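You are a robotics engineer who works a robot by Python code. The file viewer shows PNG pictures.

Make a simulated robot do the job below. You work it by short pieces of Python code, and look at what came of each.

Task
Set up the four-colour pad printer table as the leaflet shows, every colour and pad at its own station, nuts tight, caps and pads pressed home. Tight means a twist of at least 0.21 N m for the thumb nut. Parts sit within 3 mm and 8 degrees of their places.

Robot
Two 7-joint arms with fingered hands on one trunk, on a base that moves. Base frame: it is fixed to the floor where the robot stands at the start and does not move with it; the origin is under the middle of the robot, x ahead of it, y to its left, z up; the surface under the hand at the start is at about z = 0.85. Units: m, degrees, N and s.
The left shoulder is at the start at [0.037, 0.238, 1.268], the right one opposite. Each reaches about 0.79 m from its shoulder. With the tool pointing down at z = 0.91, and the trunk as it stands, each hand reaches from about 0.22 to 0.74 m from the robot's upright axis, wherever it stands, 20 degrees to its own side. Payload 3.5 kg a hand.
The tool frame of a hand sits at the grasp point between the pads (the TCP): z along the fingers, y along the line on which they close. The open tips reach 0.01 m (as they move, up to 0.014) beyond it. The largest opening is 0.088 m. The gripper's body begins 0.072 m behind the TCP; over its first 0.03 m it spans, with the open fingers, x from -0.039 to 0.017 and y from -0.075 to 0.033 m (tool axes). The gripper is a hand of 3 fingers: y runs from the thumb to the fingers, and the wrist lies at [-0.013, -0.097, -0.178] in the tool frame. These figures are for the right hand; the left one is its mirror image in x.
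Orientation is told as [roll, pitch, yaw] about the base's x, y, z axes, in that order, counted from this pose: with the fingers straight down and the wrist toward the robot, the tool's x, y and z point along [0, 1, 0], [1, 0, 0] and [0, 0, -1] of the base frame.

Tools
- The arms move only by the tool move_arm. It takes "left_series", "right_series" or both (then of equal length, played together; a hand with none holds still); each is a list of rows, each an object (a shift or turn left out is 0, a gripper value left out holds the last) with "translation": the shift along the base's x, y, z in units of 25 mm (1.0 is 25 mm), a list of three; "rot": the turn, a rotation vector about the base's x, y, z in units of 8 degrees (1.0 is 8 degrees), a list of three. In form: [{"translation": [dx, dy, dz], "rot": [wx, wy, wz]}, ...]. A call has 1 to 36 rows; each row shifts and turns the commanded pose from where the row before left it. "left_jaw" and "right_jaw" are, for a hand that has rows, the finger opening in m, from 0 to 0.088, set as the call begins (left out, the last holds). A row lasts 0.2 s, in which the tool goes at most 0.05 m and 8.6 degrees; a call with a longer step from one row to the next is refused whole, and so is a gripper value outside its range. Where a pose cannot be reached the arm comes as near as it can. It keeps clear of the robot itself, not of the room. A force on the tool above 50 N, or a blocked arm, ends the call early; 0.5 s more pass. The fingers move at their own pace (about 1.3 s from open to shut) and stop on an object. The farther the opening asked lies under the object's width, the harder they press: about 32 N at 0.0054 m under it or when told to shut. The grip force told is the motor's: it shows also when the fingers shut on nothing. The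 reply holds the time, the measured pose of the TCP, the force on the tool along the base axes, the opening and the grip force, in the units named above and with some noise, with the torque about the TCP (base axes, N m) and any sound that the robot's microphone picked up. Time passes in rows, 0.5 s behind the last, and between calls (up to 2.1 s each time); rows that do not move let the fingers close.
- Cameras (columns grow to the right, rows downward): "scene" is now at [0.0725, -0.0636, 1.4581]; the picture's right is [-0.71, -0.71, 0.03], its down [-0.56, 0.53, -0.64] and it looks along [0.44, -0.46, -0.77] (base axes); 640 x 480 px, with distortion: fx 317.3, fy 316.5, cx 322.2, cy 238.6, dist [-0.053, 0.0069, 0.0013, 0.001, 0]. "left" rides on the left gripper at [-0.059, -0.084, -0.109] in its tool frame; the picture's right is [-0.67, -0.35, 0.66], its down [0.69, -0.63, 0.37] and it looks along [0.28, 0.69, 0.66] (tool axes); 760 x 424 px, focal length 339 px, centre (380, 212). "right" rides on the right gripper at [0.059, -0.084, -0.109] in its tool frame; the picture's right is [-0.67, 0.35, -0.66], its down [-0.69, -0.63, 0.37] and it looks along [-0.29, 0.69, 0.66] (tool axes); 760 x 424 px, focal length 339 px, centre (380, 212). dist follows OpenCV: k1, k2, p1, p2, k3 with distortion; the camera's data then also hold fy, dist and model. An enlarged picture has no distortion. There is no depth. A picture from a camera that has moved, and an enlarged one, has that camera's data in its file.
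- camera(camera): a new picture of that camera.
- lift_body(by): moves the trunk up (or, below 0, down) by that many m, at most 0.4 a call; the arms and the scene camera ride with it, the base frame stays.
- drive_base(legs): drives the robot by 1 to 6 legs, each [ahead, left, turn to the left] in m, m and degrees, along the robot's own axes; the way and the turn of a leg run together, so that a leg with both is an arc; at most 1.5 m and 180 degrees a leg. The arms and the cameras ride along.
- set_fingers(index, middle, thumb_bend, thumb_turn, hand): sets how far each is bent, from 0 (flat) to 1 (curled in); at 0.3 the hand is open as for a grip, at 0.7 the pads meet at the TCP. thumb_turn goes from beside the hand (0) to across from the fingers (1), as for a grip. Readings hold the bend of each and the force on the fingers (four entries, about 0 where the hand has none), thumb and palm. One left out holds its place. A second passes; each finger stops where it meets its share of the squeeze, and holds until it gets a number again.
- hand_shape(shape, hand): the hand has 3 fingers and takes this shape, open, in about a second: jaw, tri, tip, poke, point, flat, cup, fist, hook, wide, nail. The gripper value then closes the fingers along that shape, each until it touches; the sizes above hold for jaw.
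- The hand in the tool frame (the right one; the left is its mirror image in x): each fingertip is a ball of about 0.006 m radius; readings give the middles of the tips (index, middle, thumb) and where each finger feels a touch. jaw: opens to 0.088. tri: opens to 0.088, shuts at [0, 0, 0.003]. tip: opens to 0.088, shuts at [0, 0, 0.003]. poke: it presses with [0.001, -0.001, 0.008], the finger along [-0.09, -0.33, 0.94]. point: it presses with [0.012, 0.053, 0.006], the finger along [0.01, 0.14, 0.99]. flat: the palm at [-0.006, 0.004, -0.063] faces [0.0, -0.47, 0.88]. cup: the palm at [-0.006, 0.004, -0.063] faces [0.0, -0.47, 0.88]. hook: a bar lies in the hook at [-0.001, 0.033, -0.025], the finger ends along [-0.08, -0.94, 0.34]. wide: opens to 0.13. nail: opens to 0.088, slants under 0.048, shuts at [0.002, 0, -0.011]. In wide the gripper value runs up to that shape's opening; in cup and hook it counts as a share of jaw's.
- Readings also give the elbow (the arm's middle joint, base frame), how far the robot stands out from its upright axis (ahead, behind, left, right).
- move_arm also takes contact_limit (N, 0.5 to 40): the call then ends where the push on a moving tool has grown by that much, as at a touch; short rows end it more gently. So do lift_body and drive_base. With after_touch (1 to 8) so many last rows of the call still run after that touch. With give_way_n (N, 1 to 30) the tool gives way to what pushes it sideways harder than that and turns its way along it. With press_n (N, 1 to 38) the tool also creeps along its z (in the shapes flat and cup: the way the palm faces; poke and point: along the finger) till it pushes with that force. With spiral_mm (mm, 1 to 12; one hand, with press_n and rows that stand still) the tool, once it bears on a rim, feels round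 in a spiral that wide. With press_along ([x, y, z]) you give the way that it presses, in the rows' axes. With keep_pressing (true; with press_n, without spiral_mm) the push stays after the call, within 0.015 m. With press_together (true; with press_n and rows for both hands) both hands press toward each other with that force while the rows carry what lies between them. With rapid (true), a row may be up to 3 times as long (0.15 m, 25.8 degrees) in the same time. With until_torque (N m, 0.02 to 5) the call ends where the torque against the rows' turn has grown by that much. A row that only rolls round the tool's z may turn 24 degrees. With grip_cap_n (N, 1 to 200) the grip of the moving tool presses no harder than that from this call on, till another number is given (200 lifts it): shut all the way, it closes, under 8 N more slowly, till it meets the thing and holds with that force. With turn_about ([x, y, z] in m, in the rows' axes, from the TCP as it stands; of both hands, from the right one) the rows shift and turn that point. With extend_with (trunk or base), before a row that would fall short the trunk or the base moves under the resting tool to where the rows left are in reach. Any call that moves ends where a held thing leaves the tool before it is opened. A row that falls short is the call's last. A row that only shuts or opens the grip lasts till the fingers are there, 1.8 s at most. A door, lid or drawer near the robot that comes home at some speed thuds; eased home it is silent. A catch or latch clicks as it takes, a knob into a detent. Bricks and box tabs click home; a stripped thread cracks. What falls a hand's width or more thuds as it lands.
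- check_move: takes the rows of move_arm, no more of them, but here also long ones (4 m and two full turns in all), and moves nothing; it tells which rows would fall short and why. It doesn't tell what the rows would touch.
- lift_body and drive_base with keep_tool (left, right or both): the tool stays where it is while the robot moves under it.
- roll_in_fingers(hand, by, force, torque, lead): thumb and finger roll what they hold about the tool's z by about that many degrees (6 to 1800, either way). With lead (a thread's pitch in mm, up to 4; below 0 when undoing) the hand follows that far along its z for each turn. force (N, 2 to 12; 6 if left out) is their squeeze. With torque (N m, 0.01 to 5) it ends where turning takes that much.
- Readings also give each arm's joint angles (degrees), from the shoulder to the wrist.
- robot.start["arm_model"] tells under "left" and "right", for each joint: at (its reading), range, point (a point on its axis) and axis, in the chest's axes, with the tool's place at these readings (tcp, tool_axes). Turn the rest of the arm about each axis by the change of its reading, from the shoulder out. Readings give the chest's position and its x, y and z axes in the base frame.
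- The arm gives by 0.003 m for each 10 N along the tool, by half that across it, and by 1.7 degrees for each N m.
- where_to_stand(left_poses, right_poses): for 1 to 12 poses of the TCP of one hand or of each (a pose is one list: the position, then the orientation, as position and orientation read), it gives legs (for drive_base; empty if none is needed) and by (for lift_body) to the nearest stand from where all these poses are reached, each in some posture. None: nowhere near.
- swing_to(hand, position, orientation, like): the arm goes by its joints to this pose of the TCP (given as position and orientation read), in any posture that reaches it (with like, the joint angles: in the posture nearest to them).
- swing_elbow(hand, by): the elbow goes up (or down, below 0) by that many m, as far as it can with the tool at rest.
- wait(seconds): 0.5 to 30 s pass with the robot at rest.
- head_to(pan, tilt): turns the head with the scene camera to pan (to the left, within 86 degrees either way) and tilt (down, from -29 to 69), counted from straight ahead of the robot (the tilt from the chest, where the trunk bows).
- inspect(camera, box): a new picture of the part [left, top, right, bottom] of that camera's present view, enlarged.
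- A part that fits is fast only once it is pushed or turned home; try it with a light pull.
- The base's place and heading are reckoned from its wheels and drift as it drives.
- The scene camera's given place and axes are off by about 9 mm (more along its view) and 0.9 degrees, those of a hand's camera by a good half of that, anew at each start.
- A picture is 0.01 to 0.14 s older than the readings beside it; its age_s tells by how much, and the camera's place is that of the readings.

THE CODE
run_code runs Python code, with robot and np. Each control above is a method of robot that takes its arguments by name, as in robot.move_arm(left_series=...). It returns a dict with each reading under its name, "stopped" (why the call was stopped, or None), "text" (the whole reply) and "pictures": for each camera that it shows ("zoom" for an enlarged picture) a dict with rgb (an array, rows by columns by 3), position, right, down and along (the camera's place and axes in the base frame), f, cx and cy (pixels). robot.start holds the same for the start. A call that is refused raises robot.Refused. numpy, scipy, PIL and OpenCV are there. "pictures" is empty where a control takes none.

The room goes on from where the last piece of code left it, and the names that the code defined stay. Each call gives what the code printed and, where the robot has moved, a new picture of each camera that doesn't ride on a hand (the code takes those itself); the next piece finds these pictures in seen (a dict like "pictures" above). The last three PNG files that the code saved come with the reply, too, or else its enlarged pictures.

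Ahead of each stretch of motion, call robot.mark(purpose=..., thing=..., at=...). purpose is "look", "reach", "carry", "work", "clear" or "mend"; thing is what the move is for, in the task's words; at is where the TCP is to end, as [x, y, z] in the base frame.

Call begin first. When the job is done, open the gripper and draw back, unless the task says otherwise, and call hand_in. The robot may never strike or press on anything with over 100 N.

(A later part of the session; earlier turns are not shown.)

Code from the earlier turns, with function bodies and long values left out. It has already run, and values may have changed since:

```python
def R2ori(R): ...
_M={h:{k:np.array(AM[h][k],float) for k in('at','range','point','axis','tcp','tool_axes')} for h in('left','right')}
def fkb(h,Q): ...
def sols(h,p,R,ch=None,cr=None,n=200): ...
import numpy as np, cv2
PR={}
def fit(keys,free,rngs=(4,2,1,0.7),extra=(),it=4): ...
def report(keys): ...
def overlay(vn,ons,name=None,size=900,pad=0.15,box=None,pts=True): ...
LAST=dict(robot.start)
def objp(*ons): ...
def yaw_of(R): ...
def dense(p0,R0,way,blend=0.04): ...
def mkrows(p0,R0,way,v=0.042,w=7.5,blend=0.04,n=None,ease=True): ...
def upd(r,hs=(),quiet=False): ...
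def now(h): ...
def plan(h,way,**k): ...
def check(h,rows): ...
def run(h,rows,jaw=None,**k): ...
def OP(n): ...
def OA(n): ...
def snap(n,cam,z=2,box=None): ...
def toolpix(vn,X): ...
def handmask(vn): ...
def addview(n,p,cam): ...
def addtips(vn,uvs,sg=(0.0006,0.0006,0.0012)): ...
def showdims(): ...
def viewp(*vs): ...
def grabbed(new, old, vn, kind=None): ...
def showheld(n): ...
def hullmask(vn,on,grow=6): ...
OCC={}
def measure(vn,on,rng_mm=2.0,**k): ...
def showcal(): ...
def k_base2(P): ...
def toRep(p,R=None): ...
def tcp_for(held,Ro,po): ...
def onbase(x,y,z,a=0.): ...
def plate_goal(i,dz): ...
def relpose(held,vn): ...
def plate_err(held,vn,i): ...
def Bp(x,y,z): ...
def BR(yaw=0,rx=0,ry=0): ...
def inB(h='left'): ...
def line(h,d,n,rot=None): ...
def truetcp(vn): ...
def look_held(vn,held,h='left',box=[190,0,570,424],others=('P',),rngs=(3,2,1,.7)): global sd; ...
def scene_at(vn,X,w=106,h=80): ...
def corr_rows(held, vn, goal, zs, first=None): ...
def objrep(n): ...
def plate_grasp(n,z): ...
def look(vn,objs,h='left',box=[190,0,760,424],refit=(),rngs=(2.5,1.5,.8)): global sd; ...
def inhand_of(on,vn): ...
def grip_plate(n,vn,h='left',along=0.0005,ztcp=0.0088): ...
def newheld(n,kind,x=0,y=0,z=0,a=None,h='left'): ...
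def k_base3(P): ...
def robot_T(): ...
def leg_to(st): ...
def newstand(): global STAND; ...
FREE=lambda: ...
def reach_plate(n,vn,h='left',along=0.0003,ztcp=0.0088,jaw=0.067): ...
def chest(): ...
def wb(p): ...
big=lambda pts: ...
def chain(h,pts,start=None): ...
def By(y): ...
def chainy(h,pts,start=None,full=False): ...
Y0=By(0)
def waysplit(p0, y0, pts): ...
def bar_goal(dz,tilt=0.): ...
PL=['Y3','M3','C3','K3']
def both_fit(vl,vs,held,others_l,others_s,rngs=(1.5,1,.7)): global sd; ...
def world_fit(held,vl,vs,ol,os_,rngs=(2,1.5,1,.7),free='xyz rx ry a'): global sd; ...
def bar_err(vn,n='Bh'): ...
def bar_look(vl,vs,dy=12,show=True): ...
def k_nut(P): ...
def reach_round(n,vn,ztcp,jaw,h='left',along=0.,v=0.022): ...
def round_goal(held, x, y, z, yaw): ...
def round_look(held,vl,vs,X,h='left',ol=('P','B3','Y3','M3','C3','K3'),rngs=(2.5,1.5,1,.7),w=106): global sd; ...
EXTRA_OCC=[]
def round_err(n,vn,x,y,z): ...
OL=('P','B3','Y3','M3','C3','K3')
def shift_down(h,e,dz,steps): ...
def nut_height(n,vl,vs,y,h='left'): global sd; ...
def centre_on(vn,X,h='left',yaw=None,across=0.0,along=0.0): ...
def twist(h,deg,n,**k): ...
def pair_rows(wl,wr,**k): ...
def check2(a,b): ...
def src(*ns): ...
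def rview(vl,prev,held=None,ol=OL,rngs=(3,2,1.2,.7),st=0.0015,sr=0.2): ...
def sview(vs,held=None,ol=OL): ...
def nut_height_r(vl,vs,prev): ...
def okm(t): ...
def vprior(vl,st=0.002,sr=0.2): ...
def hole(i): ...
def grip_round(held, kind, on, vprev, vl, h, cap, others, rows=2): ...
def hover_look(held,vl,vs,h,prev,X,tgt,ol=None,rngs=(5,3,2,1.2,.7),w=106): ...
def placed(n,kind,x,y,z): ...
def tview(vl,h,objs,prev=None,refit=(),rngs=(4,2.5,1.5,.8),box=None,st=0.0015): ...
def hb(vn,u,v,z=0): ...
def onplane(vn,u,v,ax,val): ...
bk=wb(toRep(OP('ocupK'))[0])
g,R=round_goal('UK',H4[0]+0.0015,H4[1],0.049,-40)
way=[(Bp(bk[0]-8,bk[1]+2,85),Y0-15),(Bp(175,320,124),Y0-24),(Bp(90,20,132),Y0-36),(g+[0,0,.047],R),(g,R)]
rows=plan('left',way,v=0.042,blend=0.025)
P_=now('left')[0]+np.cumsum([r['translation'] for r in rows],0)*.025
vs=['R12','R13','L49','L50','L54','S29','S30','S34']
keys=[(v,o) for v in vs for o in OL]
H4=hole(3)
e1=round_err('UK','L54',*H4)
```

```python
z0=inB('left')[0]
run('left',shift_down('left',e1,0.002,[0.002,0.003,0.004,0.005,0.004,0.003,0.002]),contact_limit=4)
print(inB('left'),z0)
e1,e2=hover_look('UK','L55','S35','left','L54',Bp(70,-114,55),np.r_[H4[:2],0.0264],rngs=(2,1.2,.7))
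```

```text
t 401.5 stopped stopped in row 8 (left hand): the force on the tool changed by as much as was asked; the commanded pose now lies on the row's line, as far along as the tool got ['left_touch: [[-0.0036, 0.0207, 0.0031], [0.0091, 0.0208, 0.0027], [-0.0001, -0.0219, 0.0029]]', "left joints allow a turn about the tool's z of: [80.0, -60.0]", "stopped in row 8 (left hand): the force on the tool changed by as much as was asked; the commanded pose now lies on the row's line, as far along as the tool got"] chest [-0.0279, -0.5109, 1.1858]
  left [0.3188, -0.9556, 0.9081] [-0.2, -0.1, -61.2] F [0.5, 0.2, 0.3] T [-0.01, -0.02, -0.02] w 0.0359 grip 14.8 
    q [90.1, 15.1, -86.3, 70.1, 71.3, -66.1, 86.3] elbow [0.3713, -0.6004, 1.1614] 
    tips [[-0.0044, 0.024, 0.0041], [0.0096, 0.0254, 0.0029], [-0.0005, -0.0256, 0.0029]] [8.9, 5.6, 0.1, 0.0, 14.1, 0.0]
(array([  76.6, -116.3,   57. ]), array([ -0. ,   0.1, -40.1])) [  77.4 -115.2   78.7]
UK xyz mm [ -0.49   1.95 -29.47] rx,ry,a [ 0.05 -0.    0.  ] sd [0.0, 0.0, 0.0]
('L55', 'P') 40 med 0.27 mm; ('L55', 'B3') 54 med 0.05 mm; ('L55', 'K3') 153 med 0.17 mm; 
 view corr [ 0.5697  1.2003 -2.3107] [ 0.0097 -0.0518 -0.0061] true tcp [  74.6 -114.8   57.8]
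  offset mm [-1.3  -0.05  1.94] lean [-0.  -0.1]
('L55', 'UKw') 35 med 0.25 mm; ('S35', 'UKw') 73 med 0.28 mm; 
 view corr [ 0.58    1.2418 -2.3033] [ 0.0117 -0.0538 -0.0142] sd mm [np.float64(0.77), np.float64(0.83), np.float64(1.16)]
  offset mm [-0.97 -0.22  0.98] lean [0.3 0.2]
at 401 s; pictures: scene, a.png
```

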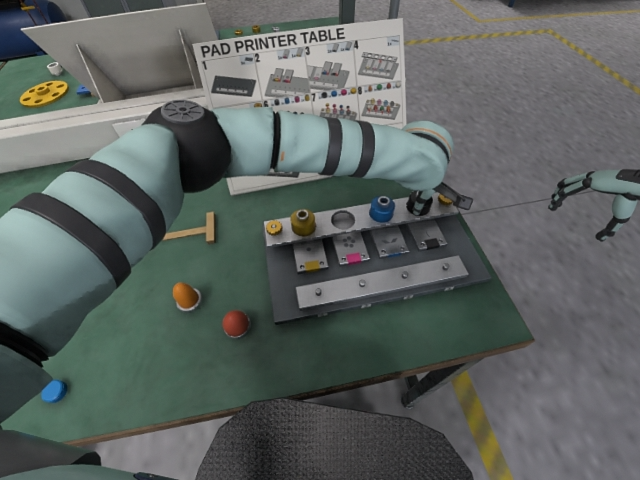

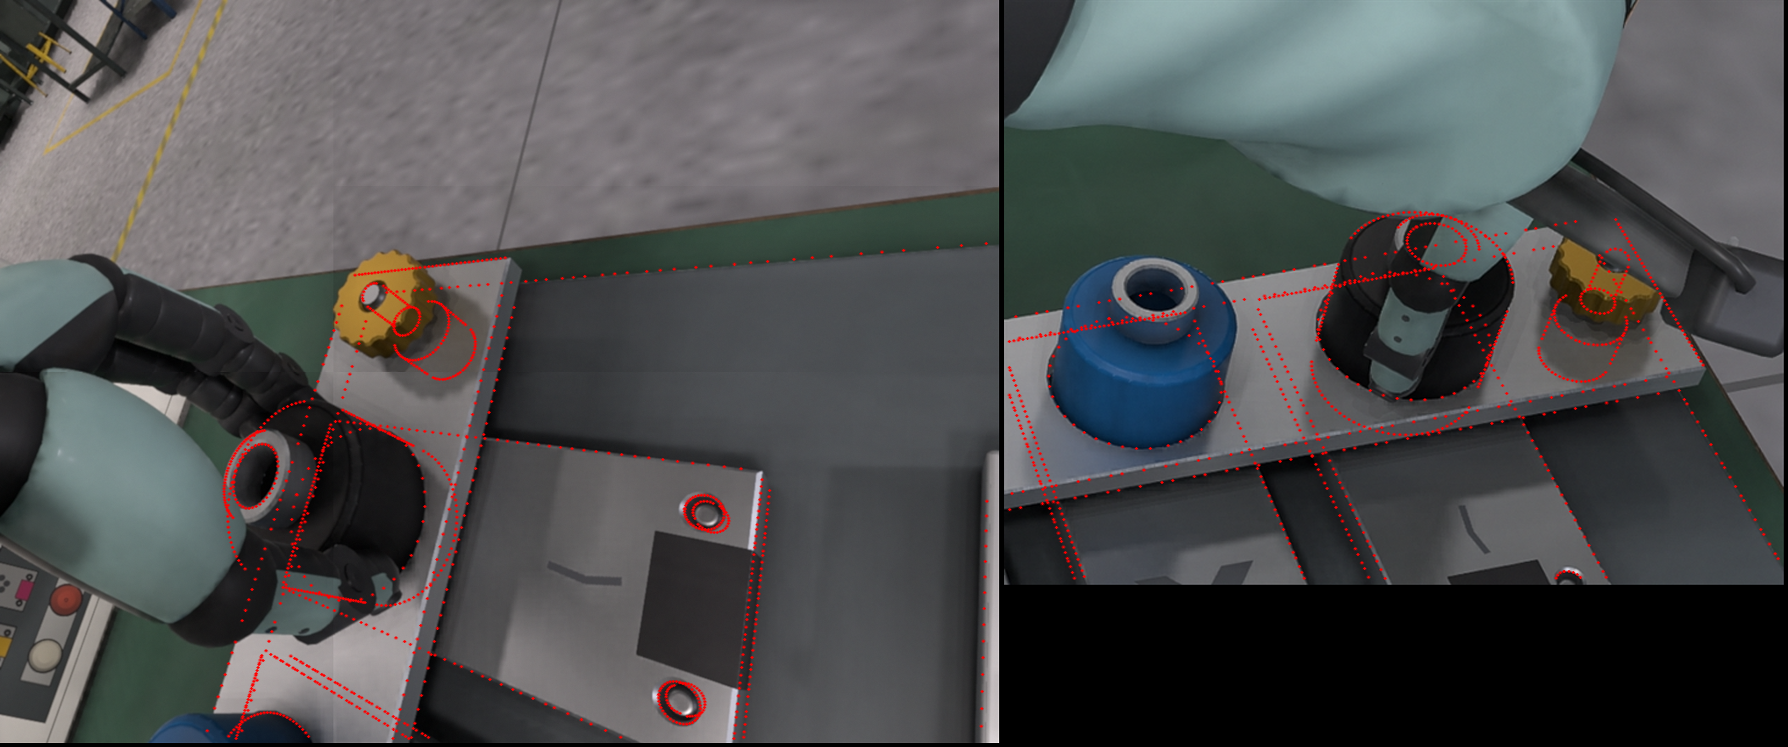

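```python
placed('UK3','cup',H4[0],H4[1],0.0264);EXTRA_OCC.append('UK3')
p0,R0_=now('left')
robot.mark(purpose='clear',thing='black ink cup',at=[float(x) for x in p0+[0,0,.05]])
run('left',[{}],jaw=0.064)
bm=wb(toRep(OP('ocupM'))[0])
robot.mark(purpose='reach',thing='magenta ink cup',at=[float(x) for x in Bp(bm[0],bm[1],32)])
rows=plan('left',[(Bp(77,-113,120),Y0-40),(Bp(85,330,118),Y0-33),(Bp(bm[0]+3,bm[1]-25,105),Y0-22),(Bp(bm[0],bm[1],88),Y0-20)],v=0.046,blend=0.025)
check('left',rows);run('left',rows,jaw=0.068);print(inB('left'))
tview('L56','left',['ocupM','ocapK','ocapM','opadW','opadG'],None,['ocupM'],rngs=(5,3,2,1,.7))
overlay('L56',['ocupM','ocapK','ocapM','opadW','opadG','ocapY','ocapC'],'a.png',1100,box=(0,0,1140,848))
```

```text
t 402.8 stopped None ['left_mean force: [0.56, -0.11, 0.35]', 'right_mean force: [-0.1, 0.06, -0.1]', "left joints allow a turn about the tool's z of: [80.0, -60.0]"] chest [-0.0281, -0.5111, 1.1858]
  left [0.3167, -0.9563, 0.9078] [-0.2, 0.0, -61.2] F [0.4, 0.1, -0.9] T [-0.05, 0.03, -0.03] w 0.0649 grip 0.0 
    q [90.0, 15.0, -86.4, 70.2, 71.2, -66.2, 86.4] elbow [0.3713, -0.6004, 1.1614] 
    tips [[-0.0042, 0.0365, 0.0038], [0.0092, 0.0364, 0.0031], [-0.0001, -0.039, 0.0031]] [0.1, 0.0, 0.0, 0.0, 0.0, 0.0]
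21 rows: every row is in reach
t 407.5 stopped None ["left joints allow a turn about the tool's z of: [40.0, -20.0]"] chest [-0.0271, -0.5071, 1.1876]
  left [0.5621, -0.1736, 0.939] [0.2, -0.2, -41.0] F [-0.2, -0.4, -0.3] T [0.02, 0.01, 0.02] w 0.0693 grip 0.2 
    q [99.1, 140.4, -131.4, 97.3, 145.3, -36.8, -47.3] elbow [0.2421, -0.0818, 1.257] 
    tips [[-0.0058, 0.0394, 0.0038], [0.0103, 0.0401, 0.0027], [-0.0006, -0.041, 0.0028]] [0.0, 0.1, 0.1, 0.0, 0.0, 0.1]
(array([ 21.4, 700.6,  88.8]), array([  0.2,  -0.2, -19.8]))
('L56', 'ocupM') 156 med 0.10 mm; ('L56', 'ocapK') 18 med 0.11 mm; ('L56', 'opadW') 8 med 0.22 mm; ('L56', 'opadG') 21 med 0.13 mm; 
 view corr [-0.8987  0.9223  0.4575] [0.0793 0.045  0.0582]
ocupM in hand frame (across, along, up) mm [ -1.   -2.4 -88.7] angles [-0.   0.3 41.1]
at 407 s; pictures: scene, a.png
```

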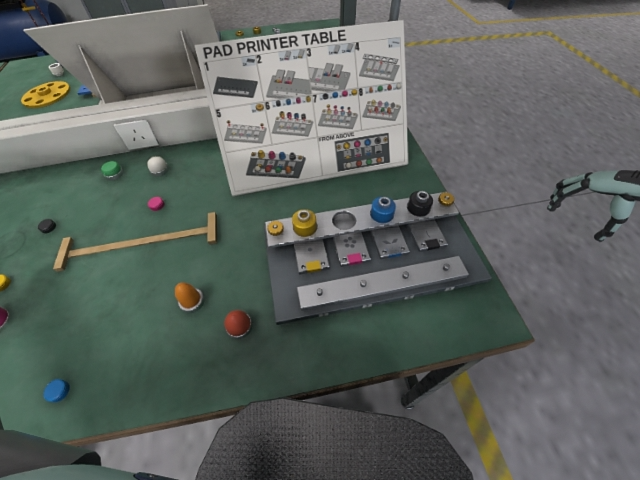

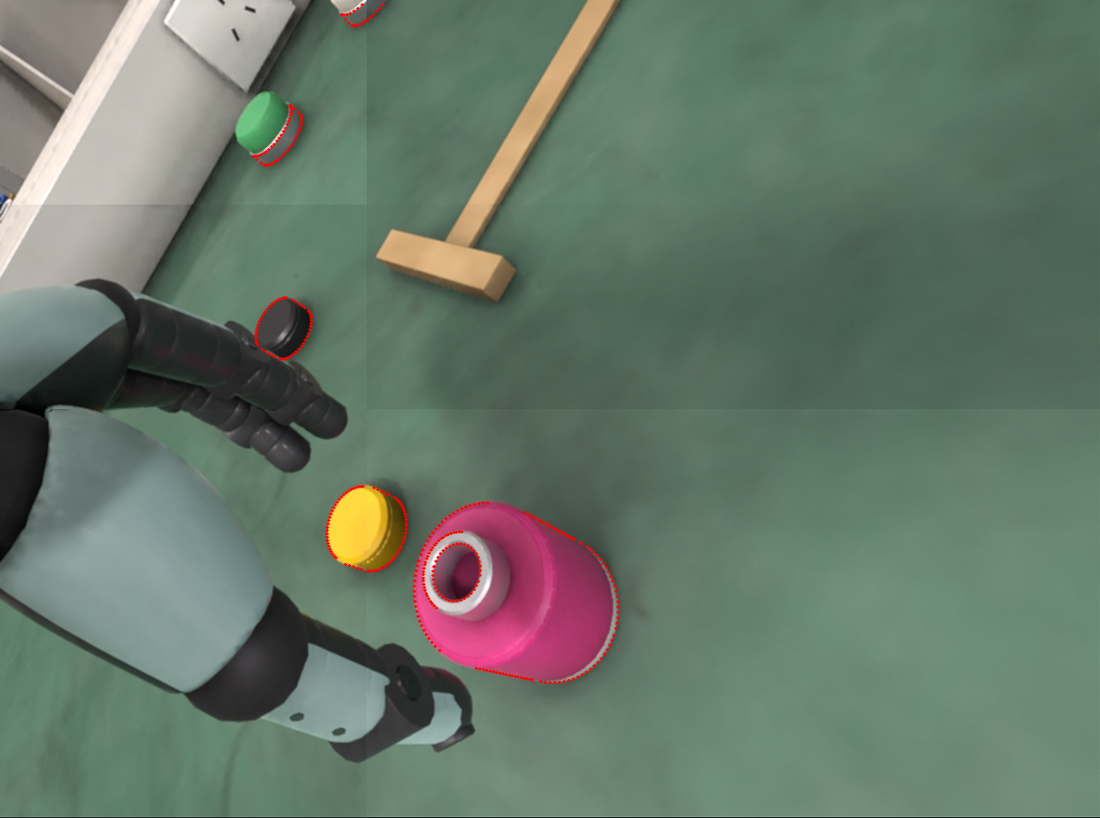

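```python
reach_round('ocupM','L56',0.032,0.064,h='left',along=0.002,v=0.024)
tview('L57','left',['ocupM','ocapK','opadG'],'L56',['ocupM'],rngs=(3,2,1,.7))
grip_round('UM','cup','ocupM','L57','L58','left',15,('ocapK','opadG'))
H2=hole(1)
g,R=round_goal('UM',H2[0]+0.002,H2[1]-0.001,0.0495,-33)
robot.mark(purpose='carry',thing='magenta ink cup to station 2',at=[float(x) for x in g-[0,0,.023]])
way=[(Bp(bm[0]+2,bm[1]-12,85),Y0-20),(Bp(62,339,122),Y0-28),(g+[0,0,.052],R),(g,R)]
rows=plan('left',way,v=0.042,blend=0.022)
check('left',rows)
P_=now('left')[0]+np.cumsum([r['translation'] for r in rows],0)*.025;print(np.round([wb(p) for p in P_])[-8:])
run('left',rows);print(inB('left'))
e1,e2=hover_look('UM','L59','S36','left',None,Bp(70,38,65),H2)
```

```text
t 409.5 stopped None ["left joints allow a turn about the tool's z of: [0.0, -30.0]"] chest [-0.0268, -0.5085, 1.185]
  left [0.5593, -0.1784, 0.8837] [-0.3, -0.1, -41.1] F [-0.1, -0.3, 0.8] T [0.0, 0.01, 0.0] w 0.0626 grip 0.0 
    q [103.5, 134.1, -146.2, 93.9, 160.5, -27.3, -66.8] elbow [0.2735, -0.0931, 1.247] 
    tips [[-0.0053, 0.0375, 0.0028], [0.0091, 0.0368, 0.0031], [0.0002, -0.0379, 0.0019]] [0.0, 0.0, 0.0, 0.0, 0.0, 0.1]
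(array([ 21.7, 696.4,  32.9]), array([ -0.2,  -0.1, -19.8]))
('L57', 'ocupM') 83 med 0.07 mm; ('L57', 'ocapK') 21 med 0.26 mm; ('L57', 'opadG') 27 med 0.09 mm; 
 view corr [0.5012 0.9967 0.3546] [0.1095 0.1181 0.0699]
ocupM in hand frame (across, along, up) mm [ -1.9   3.1 -31.9] angles [ 0.2 -0.1 41.1]
t 411.2 stopped None ['left_mean force: [-0.02, 0.05, -0.25]', 'left_touch: [[-0.0043, 0.0178, 0.0032], [0.0096, 0.0199, 0.0026], [-0.0004, -0.0236, 0.0022]]', 'right_mean force: [-0.03, -0.02, 0.0]', "left joints allow a turn about the tool's z of: [0.0, -30.0]"] chest [-0.0268, -0.5083, 1.185]
  left [0.5591, -0.1782, 0.8833] [-0.5, -0.2, -41.0] F [0.0, 0.6, -0.3] T [-0.02, 0.0, 0.01] w 0.0375 grip 10.5 
    q [103.6, 134.1, -146.3, 93.8, 160.6, -27.3, -66.8] elbow [0.2735, -0.0931, 1.247] 
    tips [[-0.0063, 0.0217, 0.0033], [0.0099, 0.0225, 0.003], [-0.0009, -0.0287, 0.0022]] [7.6, 4.2, 0.1, 0.1, 12.3, 0.0]
('L58', 'ocupM') 54 med 0.05 mm; 
UM [ -1.6   3.2 -31.5]
20 rows: left hand would fall short: row 10, 11, 12, 13, 14, 15, 16, 17, 18 (row 10: joint 2, 5 at its end (1 is at the shoulder); short by 0.022 m and 0.0 degrees; another posture of the arm reaches the last pose; with extend_with the robot looks for a place from which the rows are in reach)
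[[ 68. 234. 126.]
 [ 70. 194. 127.]
 [ 72. 154. 129.]
 [ 74. 114. 130.]
 [ 76.  73. 132.]
 [ 78.  37. 123.]
 [ 78.  34.  95.]
 [ 78.  34.  81.]]
t 413.9 stopped None ['left_touch: [[-0.0041, 0.018, 0.0024], [0.0089, 0.02, 0.0021], [0.0001, -0.0236, 0.0017]]', 'left hand out of reach, approached as far as the arm can: row 10 (row 10: joint 2, 5 at its end (1 is at the shoulder); short by 0.022 m and 0.0 degrees)', "left joints allow a turn about the tool's z of: [70.0, 0.0]"] chest [-0.0269, -0.5096, 1.1867]
  left [0.4739, -0.491, 0.9679] [-0.4, -0.1, -48.8] F [0.1, 0.2, -2.4] T [-0.03, 0.0, 0.0] w 0.0367 grip 15.2 
    q [-20.5, 146.3, -11.5, 136.0, 164.3, 20.3, -39.5] elbow [0.3585, -0.2916, 1.4019] 
    tips [[-0.0055, 0.0217, 0.0027], [0.0091, 0.0242, 0.003], [-0.0009, -0.0287, 0.0022]] [8.3, 5.1, 0.0, 0.0, 13.4, 0.0]
(array([ 56. , 373.3, 116.7]), array([ -0.2,  -0. , -27.6]))
UM xyz mm [ -1.37   3.82 -31.56] rx,ry,a [-0.31 -0.85  0.  ] sd [0.0, 0.0, 0.0]
('L59', 'P') 43 med 0.37 mm; ('L59', 'B3') 43 med 0.03 mm; 
 view corr [ 0.8237  1.1107 -1.1286] [-0.0081  0.0272  0.0324] true tcp [ 54.3 374.  116.4]
  offset mm [-22.04 338.99  42.97] lean [-0.5  0.8]
('L59', 'UMw') 48 med 0.11 mm; 
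 view corr [ 0.7535  1.1315 -1.195 ] [-0.0051  0.0199  0.0529] sd mm [np.float64(1.71), np.float64(1.39), np.float64(2.54)]
  offset mm [-20.87 338.95  41.69] lean [-0.6  1.2]
at 414 s; pictures: scene, a.png
```

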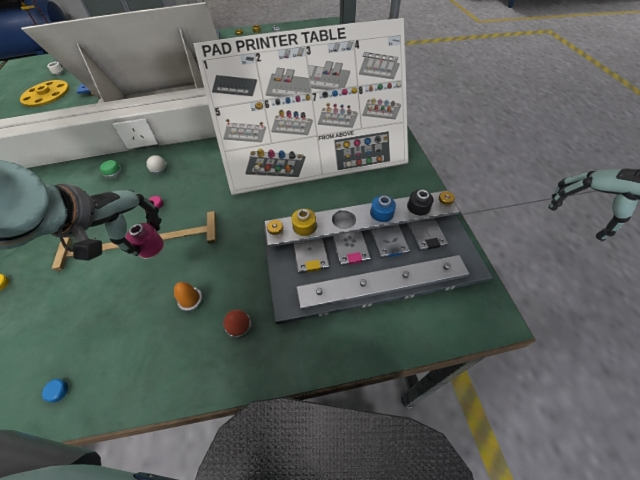

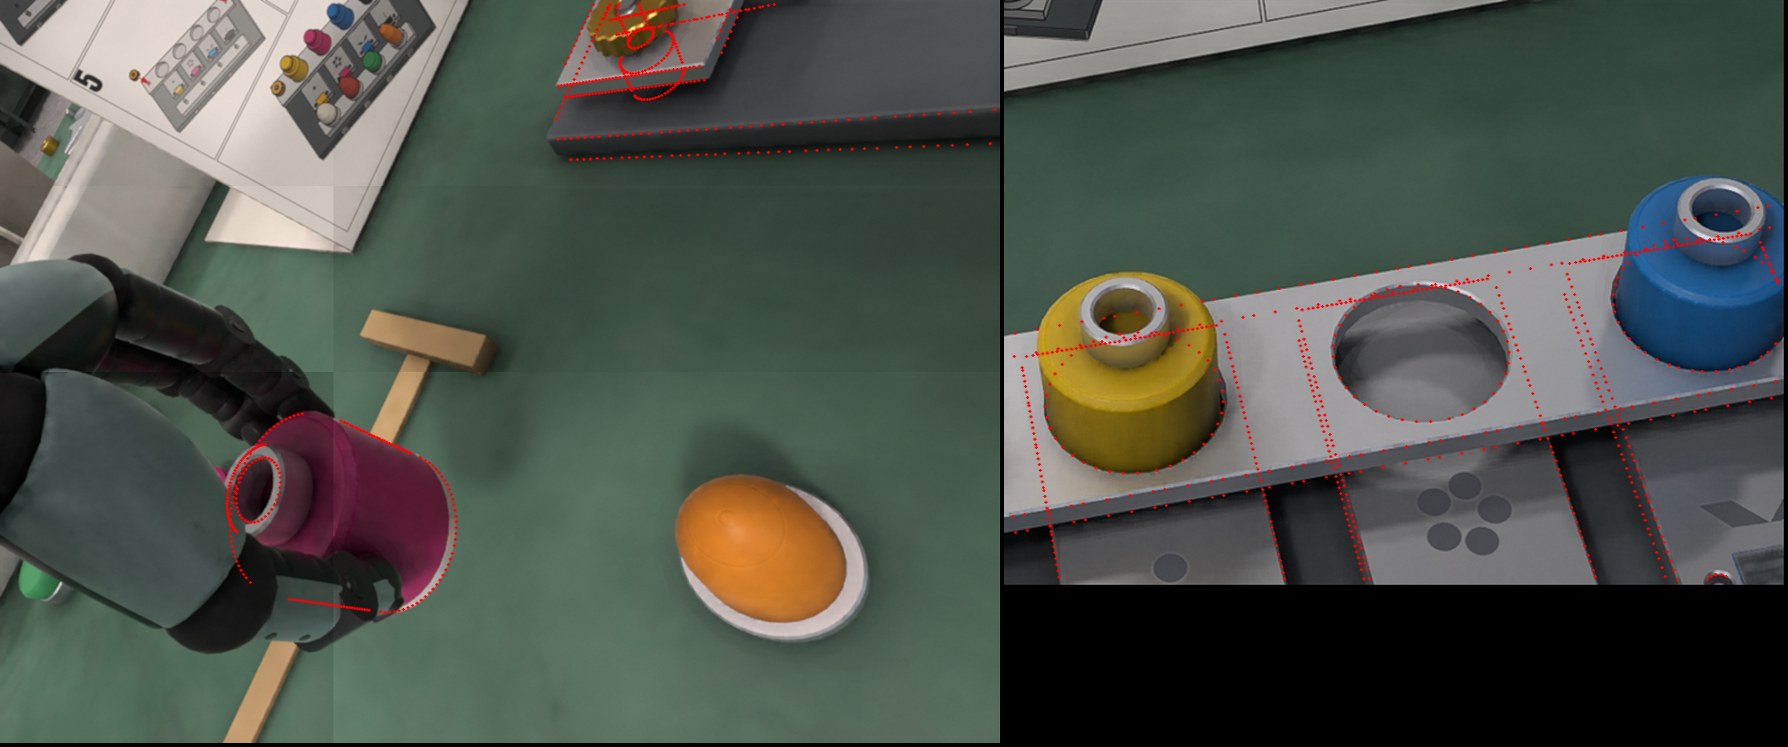

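```python
def go(h,rows,jaw=None,**k):
    t=robot.check_move(**{h+'_series':rows})['text'].split('\n')[0]
    if not t.startswith('every'): raise RuntimeError(t)
    r=run(h,rows,jaw,**k);print(inB(h));return r
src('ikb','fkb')
print(_M['left']['range'])
p0,R0_=now('left');Q,E=sols('left',p0,R0_,*chest(),n=600)
o=np.argsort(E[:,2]);
for i in o[::max(1,len(o)//40)]: print(np.round(Q[i]),np.round(E[i],3))
for yw in(-33,-50,-70,-15):
    print(yw,chainy('left',[(Bp(62,339,122),Y0+(yw-27)/2),(Bp(78,34,132),Y0+yw),(Bp(78,34,58),Y0+yw)]))
```

```text
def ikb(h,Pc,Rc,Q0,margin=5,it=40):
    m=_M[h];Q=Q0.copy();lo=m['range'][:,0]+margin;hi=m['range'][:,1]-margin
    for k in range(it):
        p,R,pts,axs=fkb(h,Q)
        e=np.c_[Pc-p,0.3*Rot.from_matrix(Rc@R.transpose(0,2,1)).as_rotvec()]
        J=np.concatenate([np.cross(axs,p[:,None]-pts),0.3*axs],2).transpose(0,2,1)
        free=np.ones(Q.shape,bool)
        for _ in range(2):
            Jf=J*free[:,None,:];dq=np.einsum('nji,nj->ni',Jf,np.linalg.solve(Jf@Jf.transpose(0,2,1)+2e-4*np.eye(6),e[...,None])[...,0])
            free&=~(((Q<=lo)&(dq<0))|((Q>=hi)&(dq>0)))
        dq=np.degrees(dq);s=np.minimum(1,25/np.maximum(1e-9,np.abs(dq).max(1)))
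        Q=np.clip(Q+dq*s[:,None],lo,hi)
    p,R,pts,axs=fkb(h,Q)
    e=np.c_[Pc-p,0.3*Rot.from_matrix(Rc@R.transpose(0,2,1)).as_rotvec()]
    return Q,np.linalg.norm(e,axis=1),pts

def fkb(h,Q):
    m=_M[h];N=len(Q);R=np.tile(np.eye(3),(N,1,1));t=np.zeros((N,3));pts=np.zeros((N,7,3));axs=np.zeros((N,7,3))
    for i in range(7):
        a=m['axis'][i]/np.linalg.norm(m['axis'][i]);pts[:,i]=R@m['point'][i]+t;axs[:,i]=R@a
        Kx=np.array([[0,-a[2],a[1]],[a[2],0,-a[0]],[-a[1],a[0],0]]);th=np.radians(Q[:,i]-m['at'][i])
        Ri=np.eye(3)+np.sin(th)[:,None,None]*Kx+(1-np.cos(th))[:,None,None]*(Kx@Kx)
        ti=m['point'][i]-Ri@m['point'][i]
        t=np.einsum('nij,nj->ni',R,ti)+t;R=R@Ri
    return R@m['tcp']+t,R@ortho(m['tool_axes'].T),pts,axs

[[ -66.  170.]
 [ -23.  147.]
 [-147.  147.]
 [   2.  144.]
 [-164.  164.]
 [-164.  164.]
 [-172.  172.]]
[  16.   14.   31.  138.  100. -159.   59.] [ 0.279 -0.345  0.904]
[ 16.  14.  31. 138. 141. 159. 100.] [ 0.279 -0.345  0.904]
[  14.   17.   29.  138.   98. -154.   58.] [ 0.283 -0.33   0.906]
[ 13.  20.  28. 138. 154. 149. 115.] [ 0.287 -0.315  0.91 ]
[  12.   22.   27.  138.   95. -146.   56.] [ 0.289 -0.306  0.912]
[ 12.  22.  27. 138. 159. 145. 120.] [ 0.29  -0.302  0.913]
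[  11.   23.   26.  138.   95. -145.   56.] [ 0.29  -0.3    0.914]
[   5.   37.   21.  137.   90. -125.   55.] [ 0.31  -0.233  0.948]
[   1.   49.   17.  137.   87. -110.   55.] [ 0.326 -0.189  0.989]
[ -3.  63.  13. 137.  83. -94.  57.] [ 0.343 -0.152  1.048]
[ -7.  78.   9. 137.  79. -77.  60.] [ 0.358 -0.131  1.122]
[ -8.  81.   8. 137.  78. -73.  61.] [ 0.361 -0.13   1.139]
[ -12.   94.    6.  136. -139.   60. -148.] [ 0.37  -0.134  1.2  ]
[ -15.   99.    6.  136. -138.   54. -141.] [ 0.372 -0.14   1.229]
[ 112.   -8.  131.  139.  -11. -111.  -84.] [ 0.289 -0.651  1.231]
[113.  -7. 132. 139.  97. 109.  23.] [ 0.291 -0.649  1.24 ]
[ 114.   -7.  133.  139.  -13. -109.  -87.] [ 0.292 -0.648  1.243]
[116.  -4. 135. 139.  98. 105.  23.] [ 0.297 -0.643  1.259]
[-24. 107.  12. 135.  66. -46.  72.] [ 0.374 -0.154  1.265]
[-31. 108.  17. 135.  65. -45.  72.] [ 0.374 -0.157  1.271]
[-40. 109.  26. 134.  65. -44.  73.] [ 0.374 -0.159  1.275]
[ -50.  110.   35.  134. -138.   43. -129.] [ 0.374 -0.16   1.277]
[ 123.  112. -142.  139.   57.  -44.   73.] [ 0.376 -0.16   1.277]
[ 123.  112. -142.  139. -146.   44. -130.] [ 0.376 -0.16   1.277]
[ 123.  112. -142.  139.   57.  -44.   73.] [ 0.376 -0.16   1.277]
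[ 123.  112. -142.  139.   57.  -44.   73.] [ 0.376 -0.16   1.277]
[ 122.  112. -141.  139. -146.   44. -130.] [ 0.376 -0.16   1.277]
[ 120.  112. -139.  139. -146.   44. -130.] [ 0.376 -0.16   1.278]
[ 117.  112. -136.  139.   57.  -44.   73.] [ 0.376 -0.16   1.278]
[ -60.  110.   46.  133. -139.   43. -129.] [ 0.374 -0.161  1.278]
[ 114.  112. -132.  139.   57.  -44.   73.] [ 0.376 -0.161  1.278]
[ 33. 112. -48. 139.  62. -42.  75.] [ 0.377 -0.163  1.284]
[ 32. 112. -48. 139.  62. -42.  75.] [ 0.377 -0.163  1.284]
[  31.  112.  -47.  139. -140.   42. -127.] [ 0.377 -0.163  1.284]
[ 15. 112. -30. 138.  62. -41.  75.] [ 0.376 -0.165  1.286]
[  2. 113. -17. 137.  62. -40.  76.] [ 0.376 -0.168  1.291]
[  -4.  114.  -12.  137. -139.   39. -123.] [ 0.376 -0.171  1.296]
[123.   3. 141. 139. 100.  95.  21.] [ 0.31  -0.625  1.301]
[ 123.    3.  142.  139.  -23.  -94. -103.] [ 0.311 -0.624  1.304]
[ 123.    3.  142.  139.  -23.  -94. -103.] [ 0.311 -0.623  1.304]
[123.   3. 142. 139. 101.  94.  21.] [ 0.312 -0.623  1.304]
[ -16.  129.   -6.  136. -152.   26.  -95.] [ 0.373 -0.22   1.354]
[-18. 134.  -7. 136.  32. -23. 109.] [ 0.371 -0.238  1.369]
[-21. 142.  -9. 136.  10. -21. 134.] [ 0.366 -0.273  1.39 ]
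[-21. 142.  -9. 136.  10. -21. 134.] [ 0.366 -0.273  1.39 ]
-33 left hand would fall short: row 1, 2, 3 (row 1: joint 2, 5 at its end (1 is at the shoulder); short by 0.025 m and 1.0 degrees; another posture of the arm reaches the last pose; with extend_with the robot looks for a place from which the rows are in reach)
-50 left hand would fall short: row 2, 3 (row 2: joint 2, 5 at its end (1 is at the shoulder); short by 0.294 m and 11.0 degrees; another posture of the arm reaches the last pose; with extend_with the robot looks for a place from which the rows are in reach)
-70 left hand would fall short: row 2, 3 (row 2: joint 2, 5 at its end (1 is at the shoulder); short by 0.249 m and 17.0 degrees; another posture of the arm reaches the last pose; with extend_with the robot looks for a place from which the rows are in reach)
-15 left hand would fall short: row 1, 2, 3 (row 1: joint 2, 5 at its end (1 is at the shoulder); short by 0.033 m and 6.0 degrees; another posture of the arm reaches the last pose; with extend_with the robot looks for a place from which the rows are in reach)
at 414 s; pictures: scene
```

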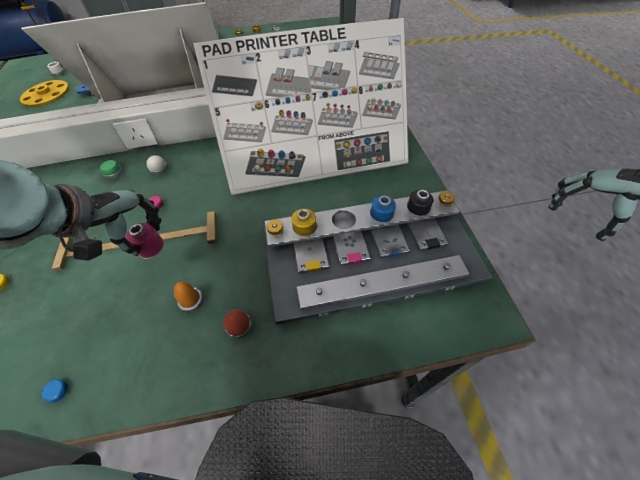

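```python
def simswing(h,q0,q1,n=21):
    ch,cr=chest();Q=np.linspace(q0,q1,n);p,R,pts,axs=fkb(h,Q)
    P_=p@cr.T+ch;Rw=cr@R;tilt=np.degrees(np.arccos(-Rw[:,2,2]))
    return np.array([wb(x) for x in P_]),tilt,np.array([wb(x) for x in pts[:,3]@cr.T+ch])
q0=np.array(LAST['left_joint angles'])
res=[]
for tgt in((78,34,140),(70,150,140),(65,250,140),(90,330,135),(150,330,135),(120,200,140),(56,373,130)):
  for yw in(-33,-50):
    Q,E=sols('left',Bp(*tgt),BR(yw),*chest(),n=300)
    best=None
    for q in Q:
        if q[5]>0: continue
        P_,t,El=simswing('left',q0,q)
        c=t.max()+max(0,115-P_[:,2].min())+0.05*np.abs(q-q0).max()
        if best is None or c<best[0]: best=(c,q,t.max(),P_[:,2].min(),P_[:,2].max(),P_[:,0].min(),P_[:,0].max())
    print(tgt,yw,np.round(best[1]),np.round(best[2:],0))
```

```text
code134:4: RuntimeWarning: invalid value encountered in arccos
  P_=p@cr.T+ch;Rw=cr@R;tilt=np.degrees(np.arccos(-Rw[:,2,2]))
(78, 34, 140) -33 [  42.  -18.   -4.  106.   32. -131.   48.] [ 23.  91. 143.  41. 132.]
(78, 34, 140) -50 [ 134.   31. -139.  106.   56.  -16.  111.] [ nan 106. 160.   5. 109.]
(70, 150, 140) -33 [  35.  -18.    8.  125.   46. -148.   43.] [ 23. 119. 147.  -7. 100.]
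(70, 150, 140) -50 [ 60.  63. -51. 124.  81. -82.  68.] [ 26. 116. 148.  16.  70.]
(65, 250, 140) -33 [-44. 142.  36. 130.  60. -36.  99.] [ 19. 111. 140. -10.  65.]
(65, 250, 140) -50 [-41. 142.  29. 126.  64. -18.  70.] [ 11. 119. 140.  21.  65.]
(90, 330, 135) -33 [-28. 142.   7. 127.  42. -16. 100.] [ 12. 119. 135.  29.  90.]
(90, 330, 135) -50 [-29. 141.   5. 122. 159.  -2. -40.] [  1. 119. 135.  55.  90.]
(150, 330, 135) -33 [  98.  -17.  108.  119.   -5. -117.  -55.] [ nan 119. 678.  42. 212.]
(150, 330, 135) -50 [-43. 140.  20. 106. 159. -13. -36.] [  1. 119. 135.  55. 150.]
(120, 200, 140) -33 [  40.  -11.   20.  120.   53. -148.   37.] [ 22. 119. 180.  15. 149.]
(120, 200, 140) -50 [ 58.  72. -50. 118.  85. -70.  51.] [ 21. 119. 156.  55. 120.]
(56, 373, 130) -33 [ 50. 114. -64. 139.  69. -38.  62.] [ 13. 119. 149.  17.  56.]
(56, 373, 130) -50 [-13. 135. -14. 130. 159.  -2. -48.] [  1. 119. 130.  55.  56.]
at 414 s; pictures: none, as the robot has not moved
```

```python
g,R=round_goal('UM',H2[0]+0.002,H2[1]-0.001,0.0495,-40)
p0,R0_=now('left');ok=[]
import itertools
for x1,y1,yw1,yw2 in itertools.product((70,110,150),(360,320),(-55,-70),(-55,-40)):
    way=[(Bp(x1,y1,128),Y0+yw1),(Bp((x1+78)/2+10,200,132),Y0+yw2),(g+[0,0,.052],R),(g,R)]
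    rows=mkrows(p0,R0_,way,v=0.042,blend=0.022)
    t=robot.check_move(left_series=rows)['text'].split('\n')[0]
    print(x1,y1,yw1,yw2,len(rows),t[:120])
    if t.startswith('every'): ok.append((len(rows),x1,y1,yw1,yw2,rows))
```

```text
70 360 -55 -55 14 left hand would fall short: row 7, 8, 9, 10, 11, 12 (row 7: joint 2, 5 at its end (1 is at the shoulder); short by 0.032
70 360 -55 -40 14 left hand would fall short: row 6, 7, 8, 9, 10, 11, 12 (row 6: joint 2, 5 at its end (1 is at the shoulder); short by 0.
70 360 -70 -55 16 left hand would fall short: row 9, 11, 12, 13, 14, 15, 16 (row 9: joint 2 at its end (1 is at the shoulder); short by 0.
70 360 -70 -40 17 left hand would fall short: row 9, 10, 11, 12, 13, 14, 15 (row 9: joint 2, 5 at its end (1 is at the shoulder); short by
70 320 -55 -55 13 left hand would fall short: row 6, 7, 8, 9, 10, 11 (row 6: joint 2, 5 at its end (1 is at the shoulder); short by 0.033 
70 320 -55 -40 13 left hand would fall short: row 5, 6, 7, 8, 9, 10, 11 (row 5: joint 2, 5 at its end (1 is at the shoulder); short by 0.0
70 320 -70 -55 15 left hand would fall short: row 10, 11, 12, 13, 14, 15 (row 10: joint 1, 2 at its end (1 is at the shoulder); short by 0
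70 320 -70 -40 17 left hand would fall short: row 9, 12, 13, 14, 15, 16, 17 (row 9: joint 2 at its end (1 is at the shoulder); short by 0.
110 360 -55 -55 14 left hand would fall short: row 9, 10, 11, 12, 13, 14 (row 9: joint 1, 2 at its end (1 is at the shoulder); short by 0.0
110 360 -55 -40 14 left hand would fall short: row 6, 9, 10, 11, 12, 13, 14 (row 6: joint 2 at its end (1 is at the shoulder); short by 0.0
110 360 -70 -55 16 left hand would fall short: row 11, 12, 13, 14, 15, 16 (row 11: joint 1, 2 at its end (1 is at the shoulder); short by 0
110 360 -70 -40 17 left hand would fall short: row 9, 12, 13, 14, 15, 16, 17 (row 9: joint 2 at its end (1 is at the shoulder); short by 0.
110 320 -55 -55 13 left hand would fall short: row 8, 9, 10, 11, 12, 13 (row 8: joint 1, 2 at its end (1 is at the shoulder); short by 0.01
110 320 -55 -40 13 left hand would fall short: row 8, 9, 10, 11, 12, 13 (row 8: joint 1, 2 at its end (1 is at the shoulder); short by 0.02
110 320 -70 -55 15 left hand would fall short: row 10, 11, 12, 13, 14, 15 (row 10: joint 1, 2 at its end (1 is at the shoulder); short by 0
110 320 -70 -40 17 left hand would fall short: row 12, 13, 14, 15, 16, 17 (row 12: joint 1, 2 at its end (1 is at the shoulder); short by 0
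150 360 -55 -55 14 left hand would fall short: row 9, 10, 11, 12, 13, 14 (row 9: joint 1, 2 at its end (1 is at the shoulder); short by 0.0
150 360 -55 -40 14 left hand would fall short: row 9, 10, 11, 12, 13, 14 (row 9: joint 1, 2 at its end (1 is at the shoulder); short by 0.0
150 360 -70 -55 16 left hand would fall short: row 11, 12, 13, 14, 15, 16 (row 11: joint 1, 2 at its end (1 is at the shoulder); short by 0
150 360 -70 -40 17 left hand would fall short: row 11, 12, 13, 14, 15, 16, 17 (row 11: joint 1, 2 at its end (1 is at the shoulder); short 
150 320 -55 -55 14 left hand would fall short: row 8, 9, 10, 11, 12, 13, 14 (row 8: joint 1, 2 at its end (1 is at the shoulder); short by 
150 320 -55 -40 14 left hand would fall short: row 8, 9, 10, 11, 12, 13, 14 (row 8: joint 1, 2 at its end (1 is at the shoulder); short by 
150 320 -70 -55 16 left hand would fall short: row 11, 12, 13, 14, 15, 16 (row 11: joint 1, 2 at its end (1 is at the shoulder); short by 0
150 320 -70 -40 17 left hand would fall short: row 11, 12, 13, 14, 15, 16, 17 (row 11: joint 1, 2 at its end (1 is at the shoulder); short
at 414 s; pictures: scene
```

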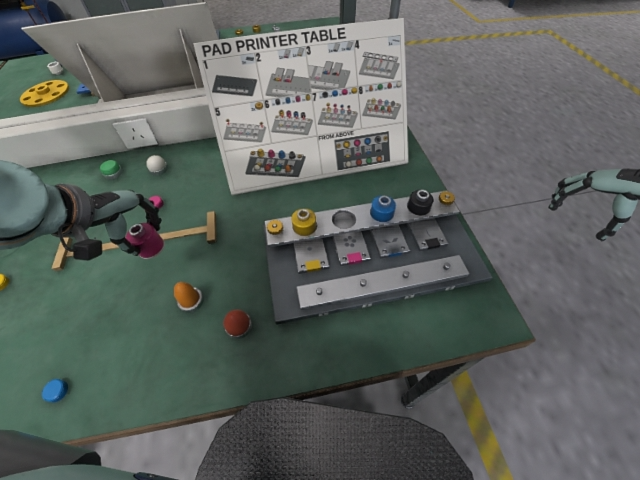

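```python
out=[]
for tgt in((78,34,140),(78,114,145),(85,180,140),(100,230,135),(110,280,130)):
  for yw in(-35,-50,-65):
    Q,E=sols('left',Bp(*tgt),BR(yw),*chest(),n=400);best=None
    for q in Q:
        if not(40<q[0]<110 and q[2]<-40 and q[5]<0 and 20<q[4]<130 and q[1]>20): continue
        P_,t,El=simswing('left',q0,q);t=np.nan_to_num(t)
        c=t.max()+max(0,118-P_[:,2].min())
        if best is None or c<best[0]: best=(c,q,t.max(),P_[:,2].min(),P_[:,2].max(),P_[:,0].min(),P_[:,0].max())
    if best: print(tgt,yw,np.round(best[1]),np.round(best[2:],0));out.append((tgt,yw,best))
```

```text
(78, 34, 140) -35 [103.  45. -96. 108.  77. -69. 103.] [ 44. 109. 157.  49.  78.]
(78, 34, 140) -50 [ 92.  49. -84. 107.  78. -65.  78.] [ 36. 117. 158.  55.  81.]
(78, 34, 140) -65 [ 72.  44. -58. 104.  84. -77.  50.] [ 29. 117. 156.  55.  83.]
(78, 114, 145) -35 [ 94.  61. -88. 121.  75. -73.  99.] [ 36. 115. 155.  29.  78.]
(78, 114, 145) -50 [ 68.  58. -57. 119.  80. -82.  70.] [ 28. 118. 151.  34.  78.]
(78, 114, 145) -65 [ 56.  51. -40. 115.  88. -87.  46.] [ 25. 119. 152.  41.  78.]
(85, 180, 140) -35 [ 79.  73. -76. 127.  74. -74.  89.] [ 29. 114. 151.  19.  85.]
(85, 180, 140) -50 [ 59.  69. -50. 124.  82. -76.  61.] [ 24. 119. 150.  27.  85.]
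(85, 180, 140) -65 [ 56.  69. -47. 120.  92. -69.  37.] [ 21. 119. 155.  46.  85.]
(100, 230, 135) -35 [ 67.  80. -65. 128.  75. -69.  78.] [ 24. 117. 150.  26. 100.]
(100, 230, 135) -50 [ 58.  80. -54. 124.  84. -63.  51.] [ 20. 119. 154.  43. 100.]
(100, 230, 135) -65 [ 55.  79. -50. 119.  97. -59.  24.] [ 18. 119. 158.  55. 100.]
(110, 280, 130) -35 [ 52.  87. -51. 127.  77. -64.  66.] [ 19. 119. 149.  32. 110.]
(110, 280, 130) -50 [ 52.  89. -53. 123.  88. -53.  39.] [ 16. 119. 155.  55. 110.]
(110, 280, 130) -65 [ 54.  89. -55. 118. 105. -50.  10.] [ 14. 119. 161.  55. 110.]
at 414 s; pictures: none, as the robot has not moved
```

```python
tgt,yw,best=[o for o in out if o[0]==(100,230,135) and o[1]==-50][0]
robot.mark(purpose='mend',thing='magenta ink cup: arm out of its joint limits, on toward station 2',at=[float(x) for x in Bp(*tgt)])
r=robot.swing_to(hand='left',position=[float(x) for x in Bp(*tgt)],orientation=[float(x) for x in R2ori(BR(yw))],like=[float(x) for x in best[1]]);upd(r,['left']);print(inB('left'))
g,R=round_goal('UM',H2[0]+0.002,H2[1]-0.001,0.0495,-38)
robot.mark(purpose='carry',thing='magenta ink cup to station 2',at=[float(x) for x in g-[0,0,.023]])
rows=plan('left',[(g+[0,0,.052],R),(g,R)],v=0.04,blend=0.022)
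go('left',rows)
e1,e2=hover_look('UM','L60','S37','left',None,Bp(70,38,65),H2)
```

```text
Traceback (most recent call last):
  File "code137", line 4, in <module>
    r=robot.swing_to(hand='left',position=[float(x) for x in Bp(*tgt)],orientation=[float(x) for x in R2ori(BR(yw))],like=[float(x) for x in best[1]]);upd(r,['left']);print(inB('left'))
Refused: it found no way there; nothing moved
at 414 s; pictures: scene
```

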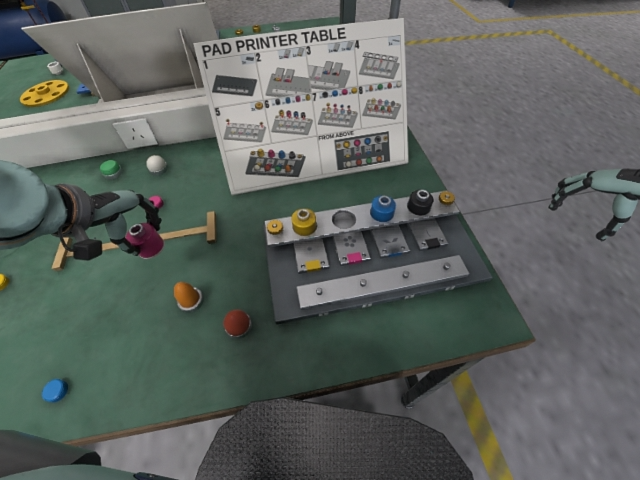

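```python
def try_swing(tgt,yw,q):
    P_,t,El=simswing('left',np.array(LAST['left_joint angles']),q);t=np.nan_to_num(t)
    print(tgt,yw,np.round(q),'tilt',round(t.max()),'zmin',round(P_[:,2].min()),'elbow',np.round(El[-1]))
    if t.max()>30 or P_[:,2].min()<108: print('  skipped');return False
    try:
        robot.mark(purpose='mend',thing='magenta ink cup: arm out of its joint limits, on toward station 2',at=[float(x) for x in Bp(*tgt)])
        r=robot.swing_to(hand='left',position=[float(x) for x in Bp(*tgt)],orientation=[float(x) for x in R2ori(BR(yw))],like=[float(x) for x in q]);upd(r,['left']);print(inB('left'));return True
    except robot.Refused as ex: print('  ',ex);return False
def nearq(tgt,yw,like):
    Q,E=sols('left',Bp(*tgt),BR(yw),*chest(),n=600);return Q[np.argmin(np.linalg.norm(Q-like,axis=1))]
cands=[((110,280,130),-50,[70,88,-72,123,85,-50,45]),((110,280,130),-65,[54,89,-55,118,105,-50,10]),((100,230,135),-65,[70,80,-68,120,95,-55,30]),((120,340,130),-50,[60,100,-68,124,90,-38,30]),((56,373,130),-50,[60,118,-78,132,100,-20,15])]
for tgt,yw,like in cands:
    if try_swing(tgt,yw,nearq(tgt,yw,np.array(like))): break
```

```text
(110, 280, 130) -50 [ 69.  92. -73. 123.  86. -46.  40.] tilt 17 zmin 119 elbow [-72. 606. 387.]
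   it found no way there; nothing moved
(110, 280, 130) -65 [ 53.  89. -53. 118. 105. -51.  10.] tilt 14 zmin 119 elbow [-74. 611. 356.]
   it found no way there; nothing moved
(100, 230, 135) -65 [ 66.  83. -64. 119.  97. -51.  23.] tilt 18 zmin 119 elbow [-45. 582. 359.]
   it found no way there; nothing moved
(120, 340, 130) -50 [ 64. 100. -72. 120.  97. -39.  20.] tilt 13 zmin 119 elbow [-108.  629.  404.]
t 417.1 stopped None ['left_touch: [[-0.0043, 0.0178, 0.0025], [0.0086, 0.0197, 0.0029], [0.0001, -0.0241, 0.0018]]'] chest [-0.0253, -0.5097, 1.187]
  left [0.5216, -0.5474, 0.9804] [0.0, -0.1, -70.9] F [-0.1, 0.1, -1.0] T [-0.01, -0.02, 0.0] w 0.0364 grip 15.1 
    q [59.6, 100.7, -67.3, 120.7, 97.7, -38.9, 19.8] elbow [0.4127, -0.1941, 1.2514] 
    tips [[-0.0041, 0.0205, 0.0032], [0.0091, 0.0242, 0.003], [0.0, -0.0265, 0.0013]] [8.2, 5.2, 0.0, 0.0, 13.2, 0.0]
(array([119.4, 339.2, 129.8]), array([  0.1,  -0.1, -49.8]))
at 417 s; pictures: scene
```

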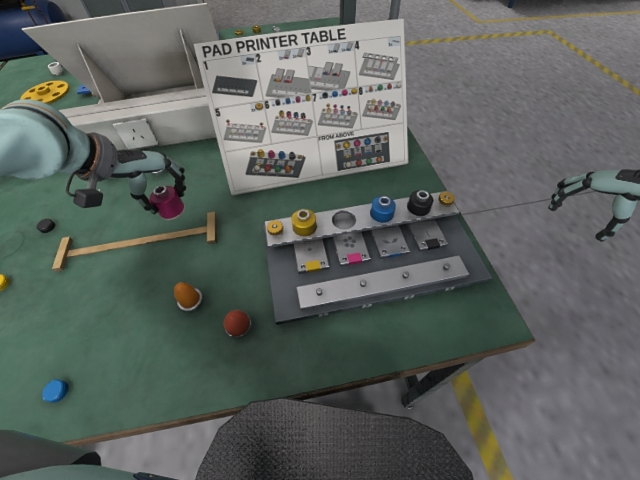

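```python
g,R=round_goal('UM',H2[0]+0.002,H2[1]-0.001,0.0495,-40)
robot.mark(purpose='carry',thing='magenta ink cup to station 2',at=[float(x) for x in g-[0,0,.023]])
rows=plan('left',[(g+[0,0,.052],R),(g,R)],v=0.04,blend=0.022)
go('left',rows)
e1,e2=hover_look('UM','L60','S37','left',None,Bp(70,38,65),H2)
```

```text
t 419.9 stopped None ['left_touch: [[-0.0041, 0.0181, 0.0022], [0.0086, 0.0199, 0.0027], [0.0003, -0.0235, 0.0027]]', "left joints allow a turn about the tool's z of: [190.0, -60.0]"] chest [-0.0264, -0.5097, 1.1867]
  left [0.373, -0.8181, 0.9321] [-0.1, -0.1, -61.6] F [0.7, 0.3, -1.5] T [0.0, 0.0, 0.01] w 0.0363 grip 15.2 
    q [78.2, 43.1, -76.0, 106.6, 67.6, -78.4, 90.7] elbow [0.4589, -0.4689, 1.1502] 
    tips [[-0.0041, 0.0205, 0.0032], [0.0091, 0.0242, 0.003], [0.0, -0.0265, 0.0013]] [8.0, 5.3, 0.1, 0.0, 13.1, 0.0]
(array([77.6, 32.6, 82.7]), array([  0.1,  -0. , -40.5]))
UM xyz mm [ -1.51   3.86 -31.56] rx,ry,a [-0.75 -1.01  0.  ] sd [0.0, 0.0, 0.0]
('L60', 'P') 40 med 0.44 mm; ('L60', 'B3') 58 med 0.10 mm; ('L60', 'M3') 146 med 0.09 mm; ('L60', 'C3') 153 med 0.09 mm; ('L60', 'K3') 94 med 0.16 mm; 
 view corr [ 0.8974  0.4605 -1.3621] [-0.0678  0.0401 -0.0307] true tcp [75.8 33.2 82.7]
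  offset mm [ 0.31 -1.78  9.26] lean [-0.3  1.1]
('L60', 'UMw') 61 med 0.12 mm; ('S37', 'UMw') 67 med 0.17 mm; 
 view corr [ 0.7864  0.4096 -1.4591] [-0.0847  0.054  -0.0228] sd mm [np.float64(1.15), np.float64(0.87), np.float64(1.98)]
  offset mm [ 0.83 -2.07  8.86] lean [-0.3  1.8]
at 420 s; pictures: scene, a.png
```

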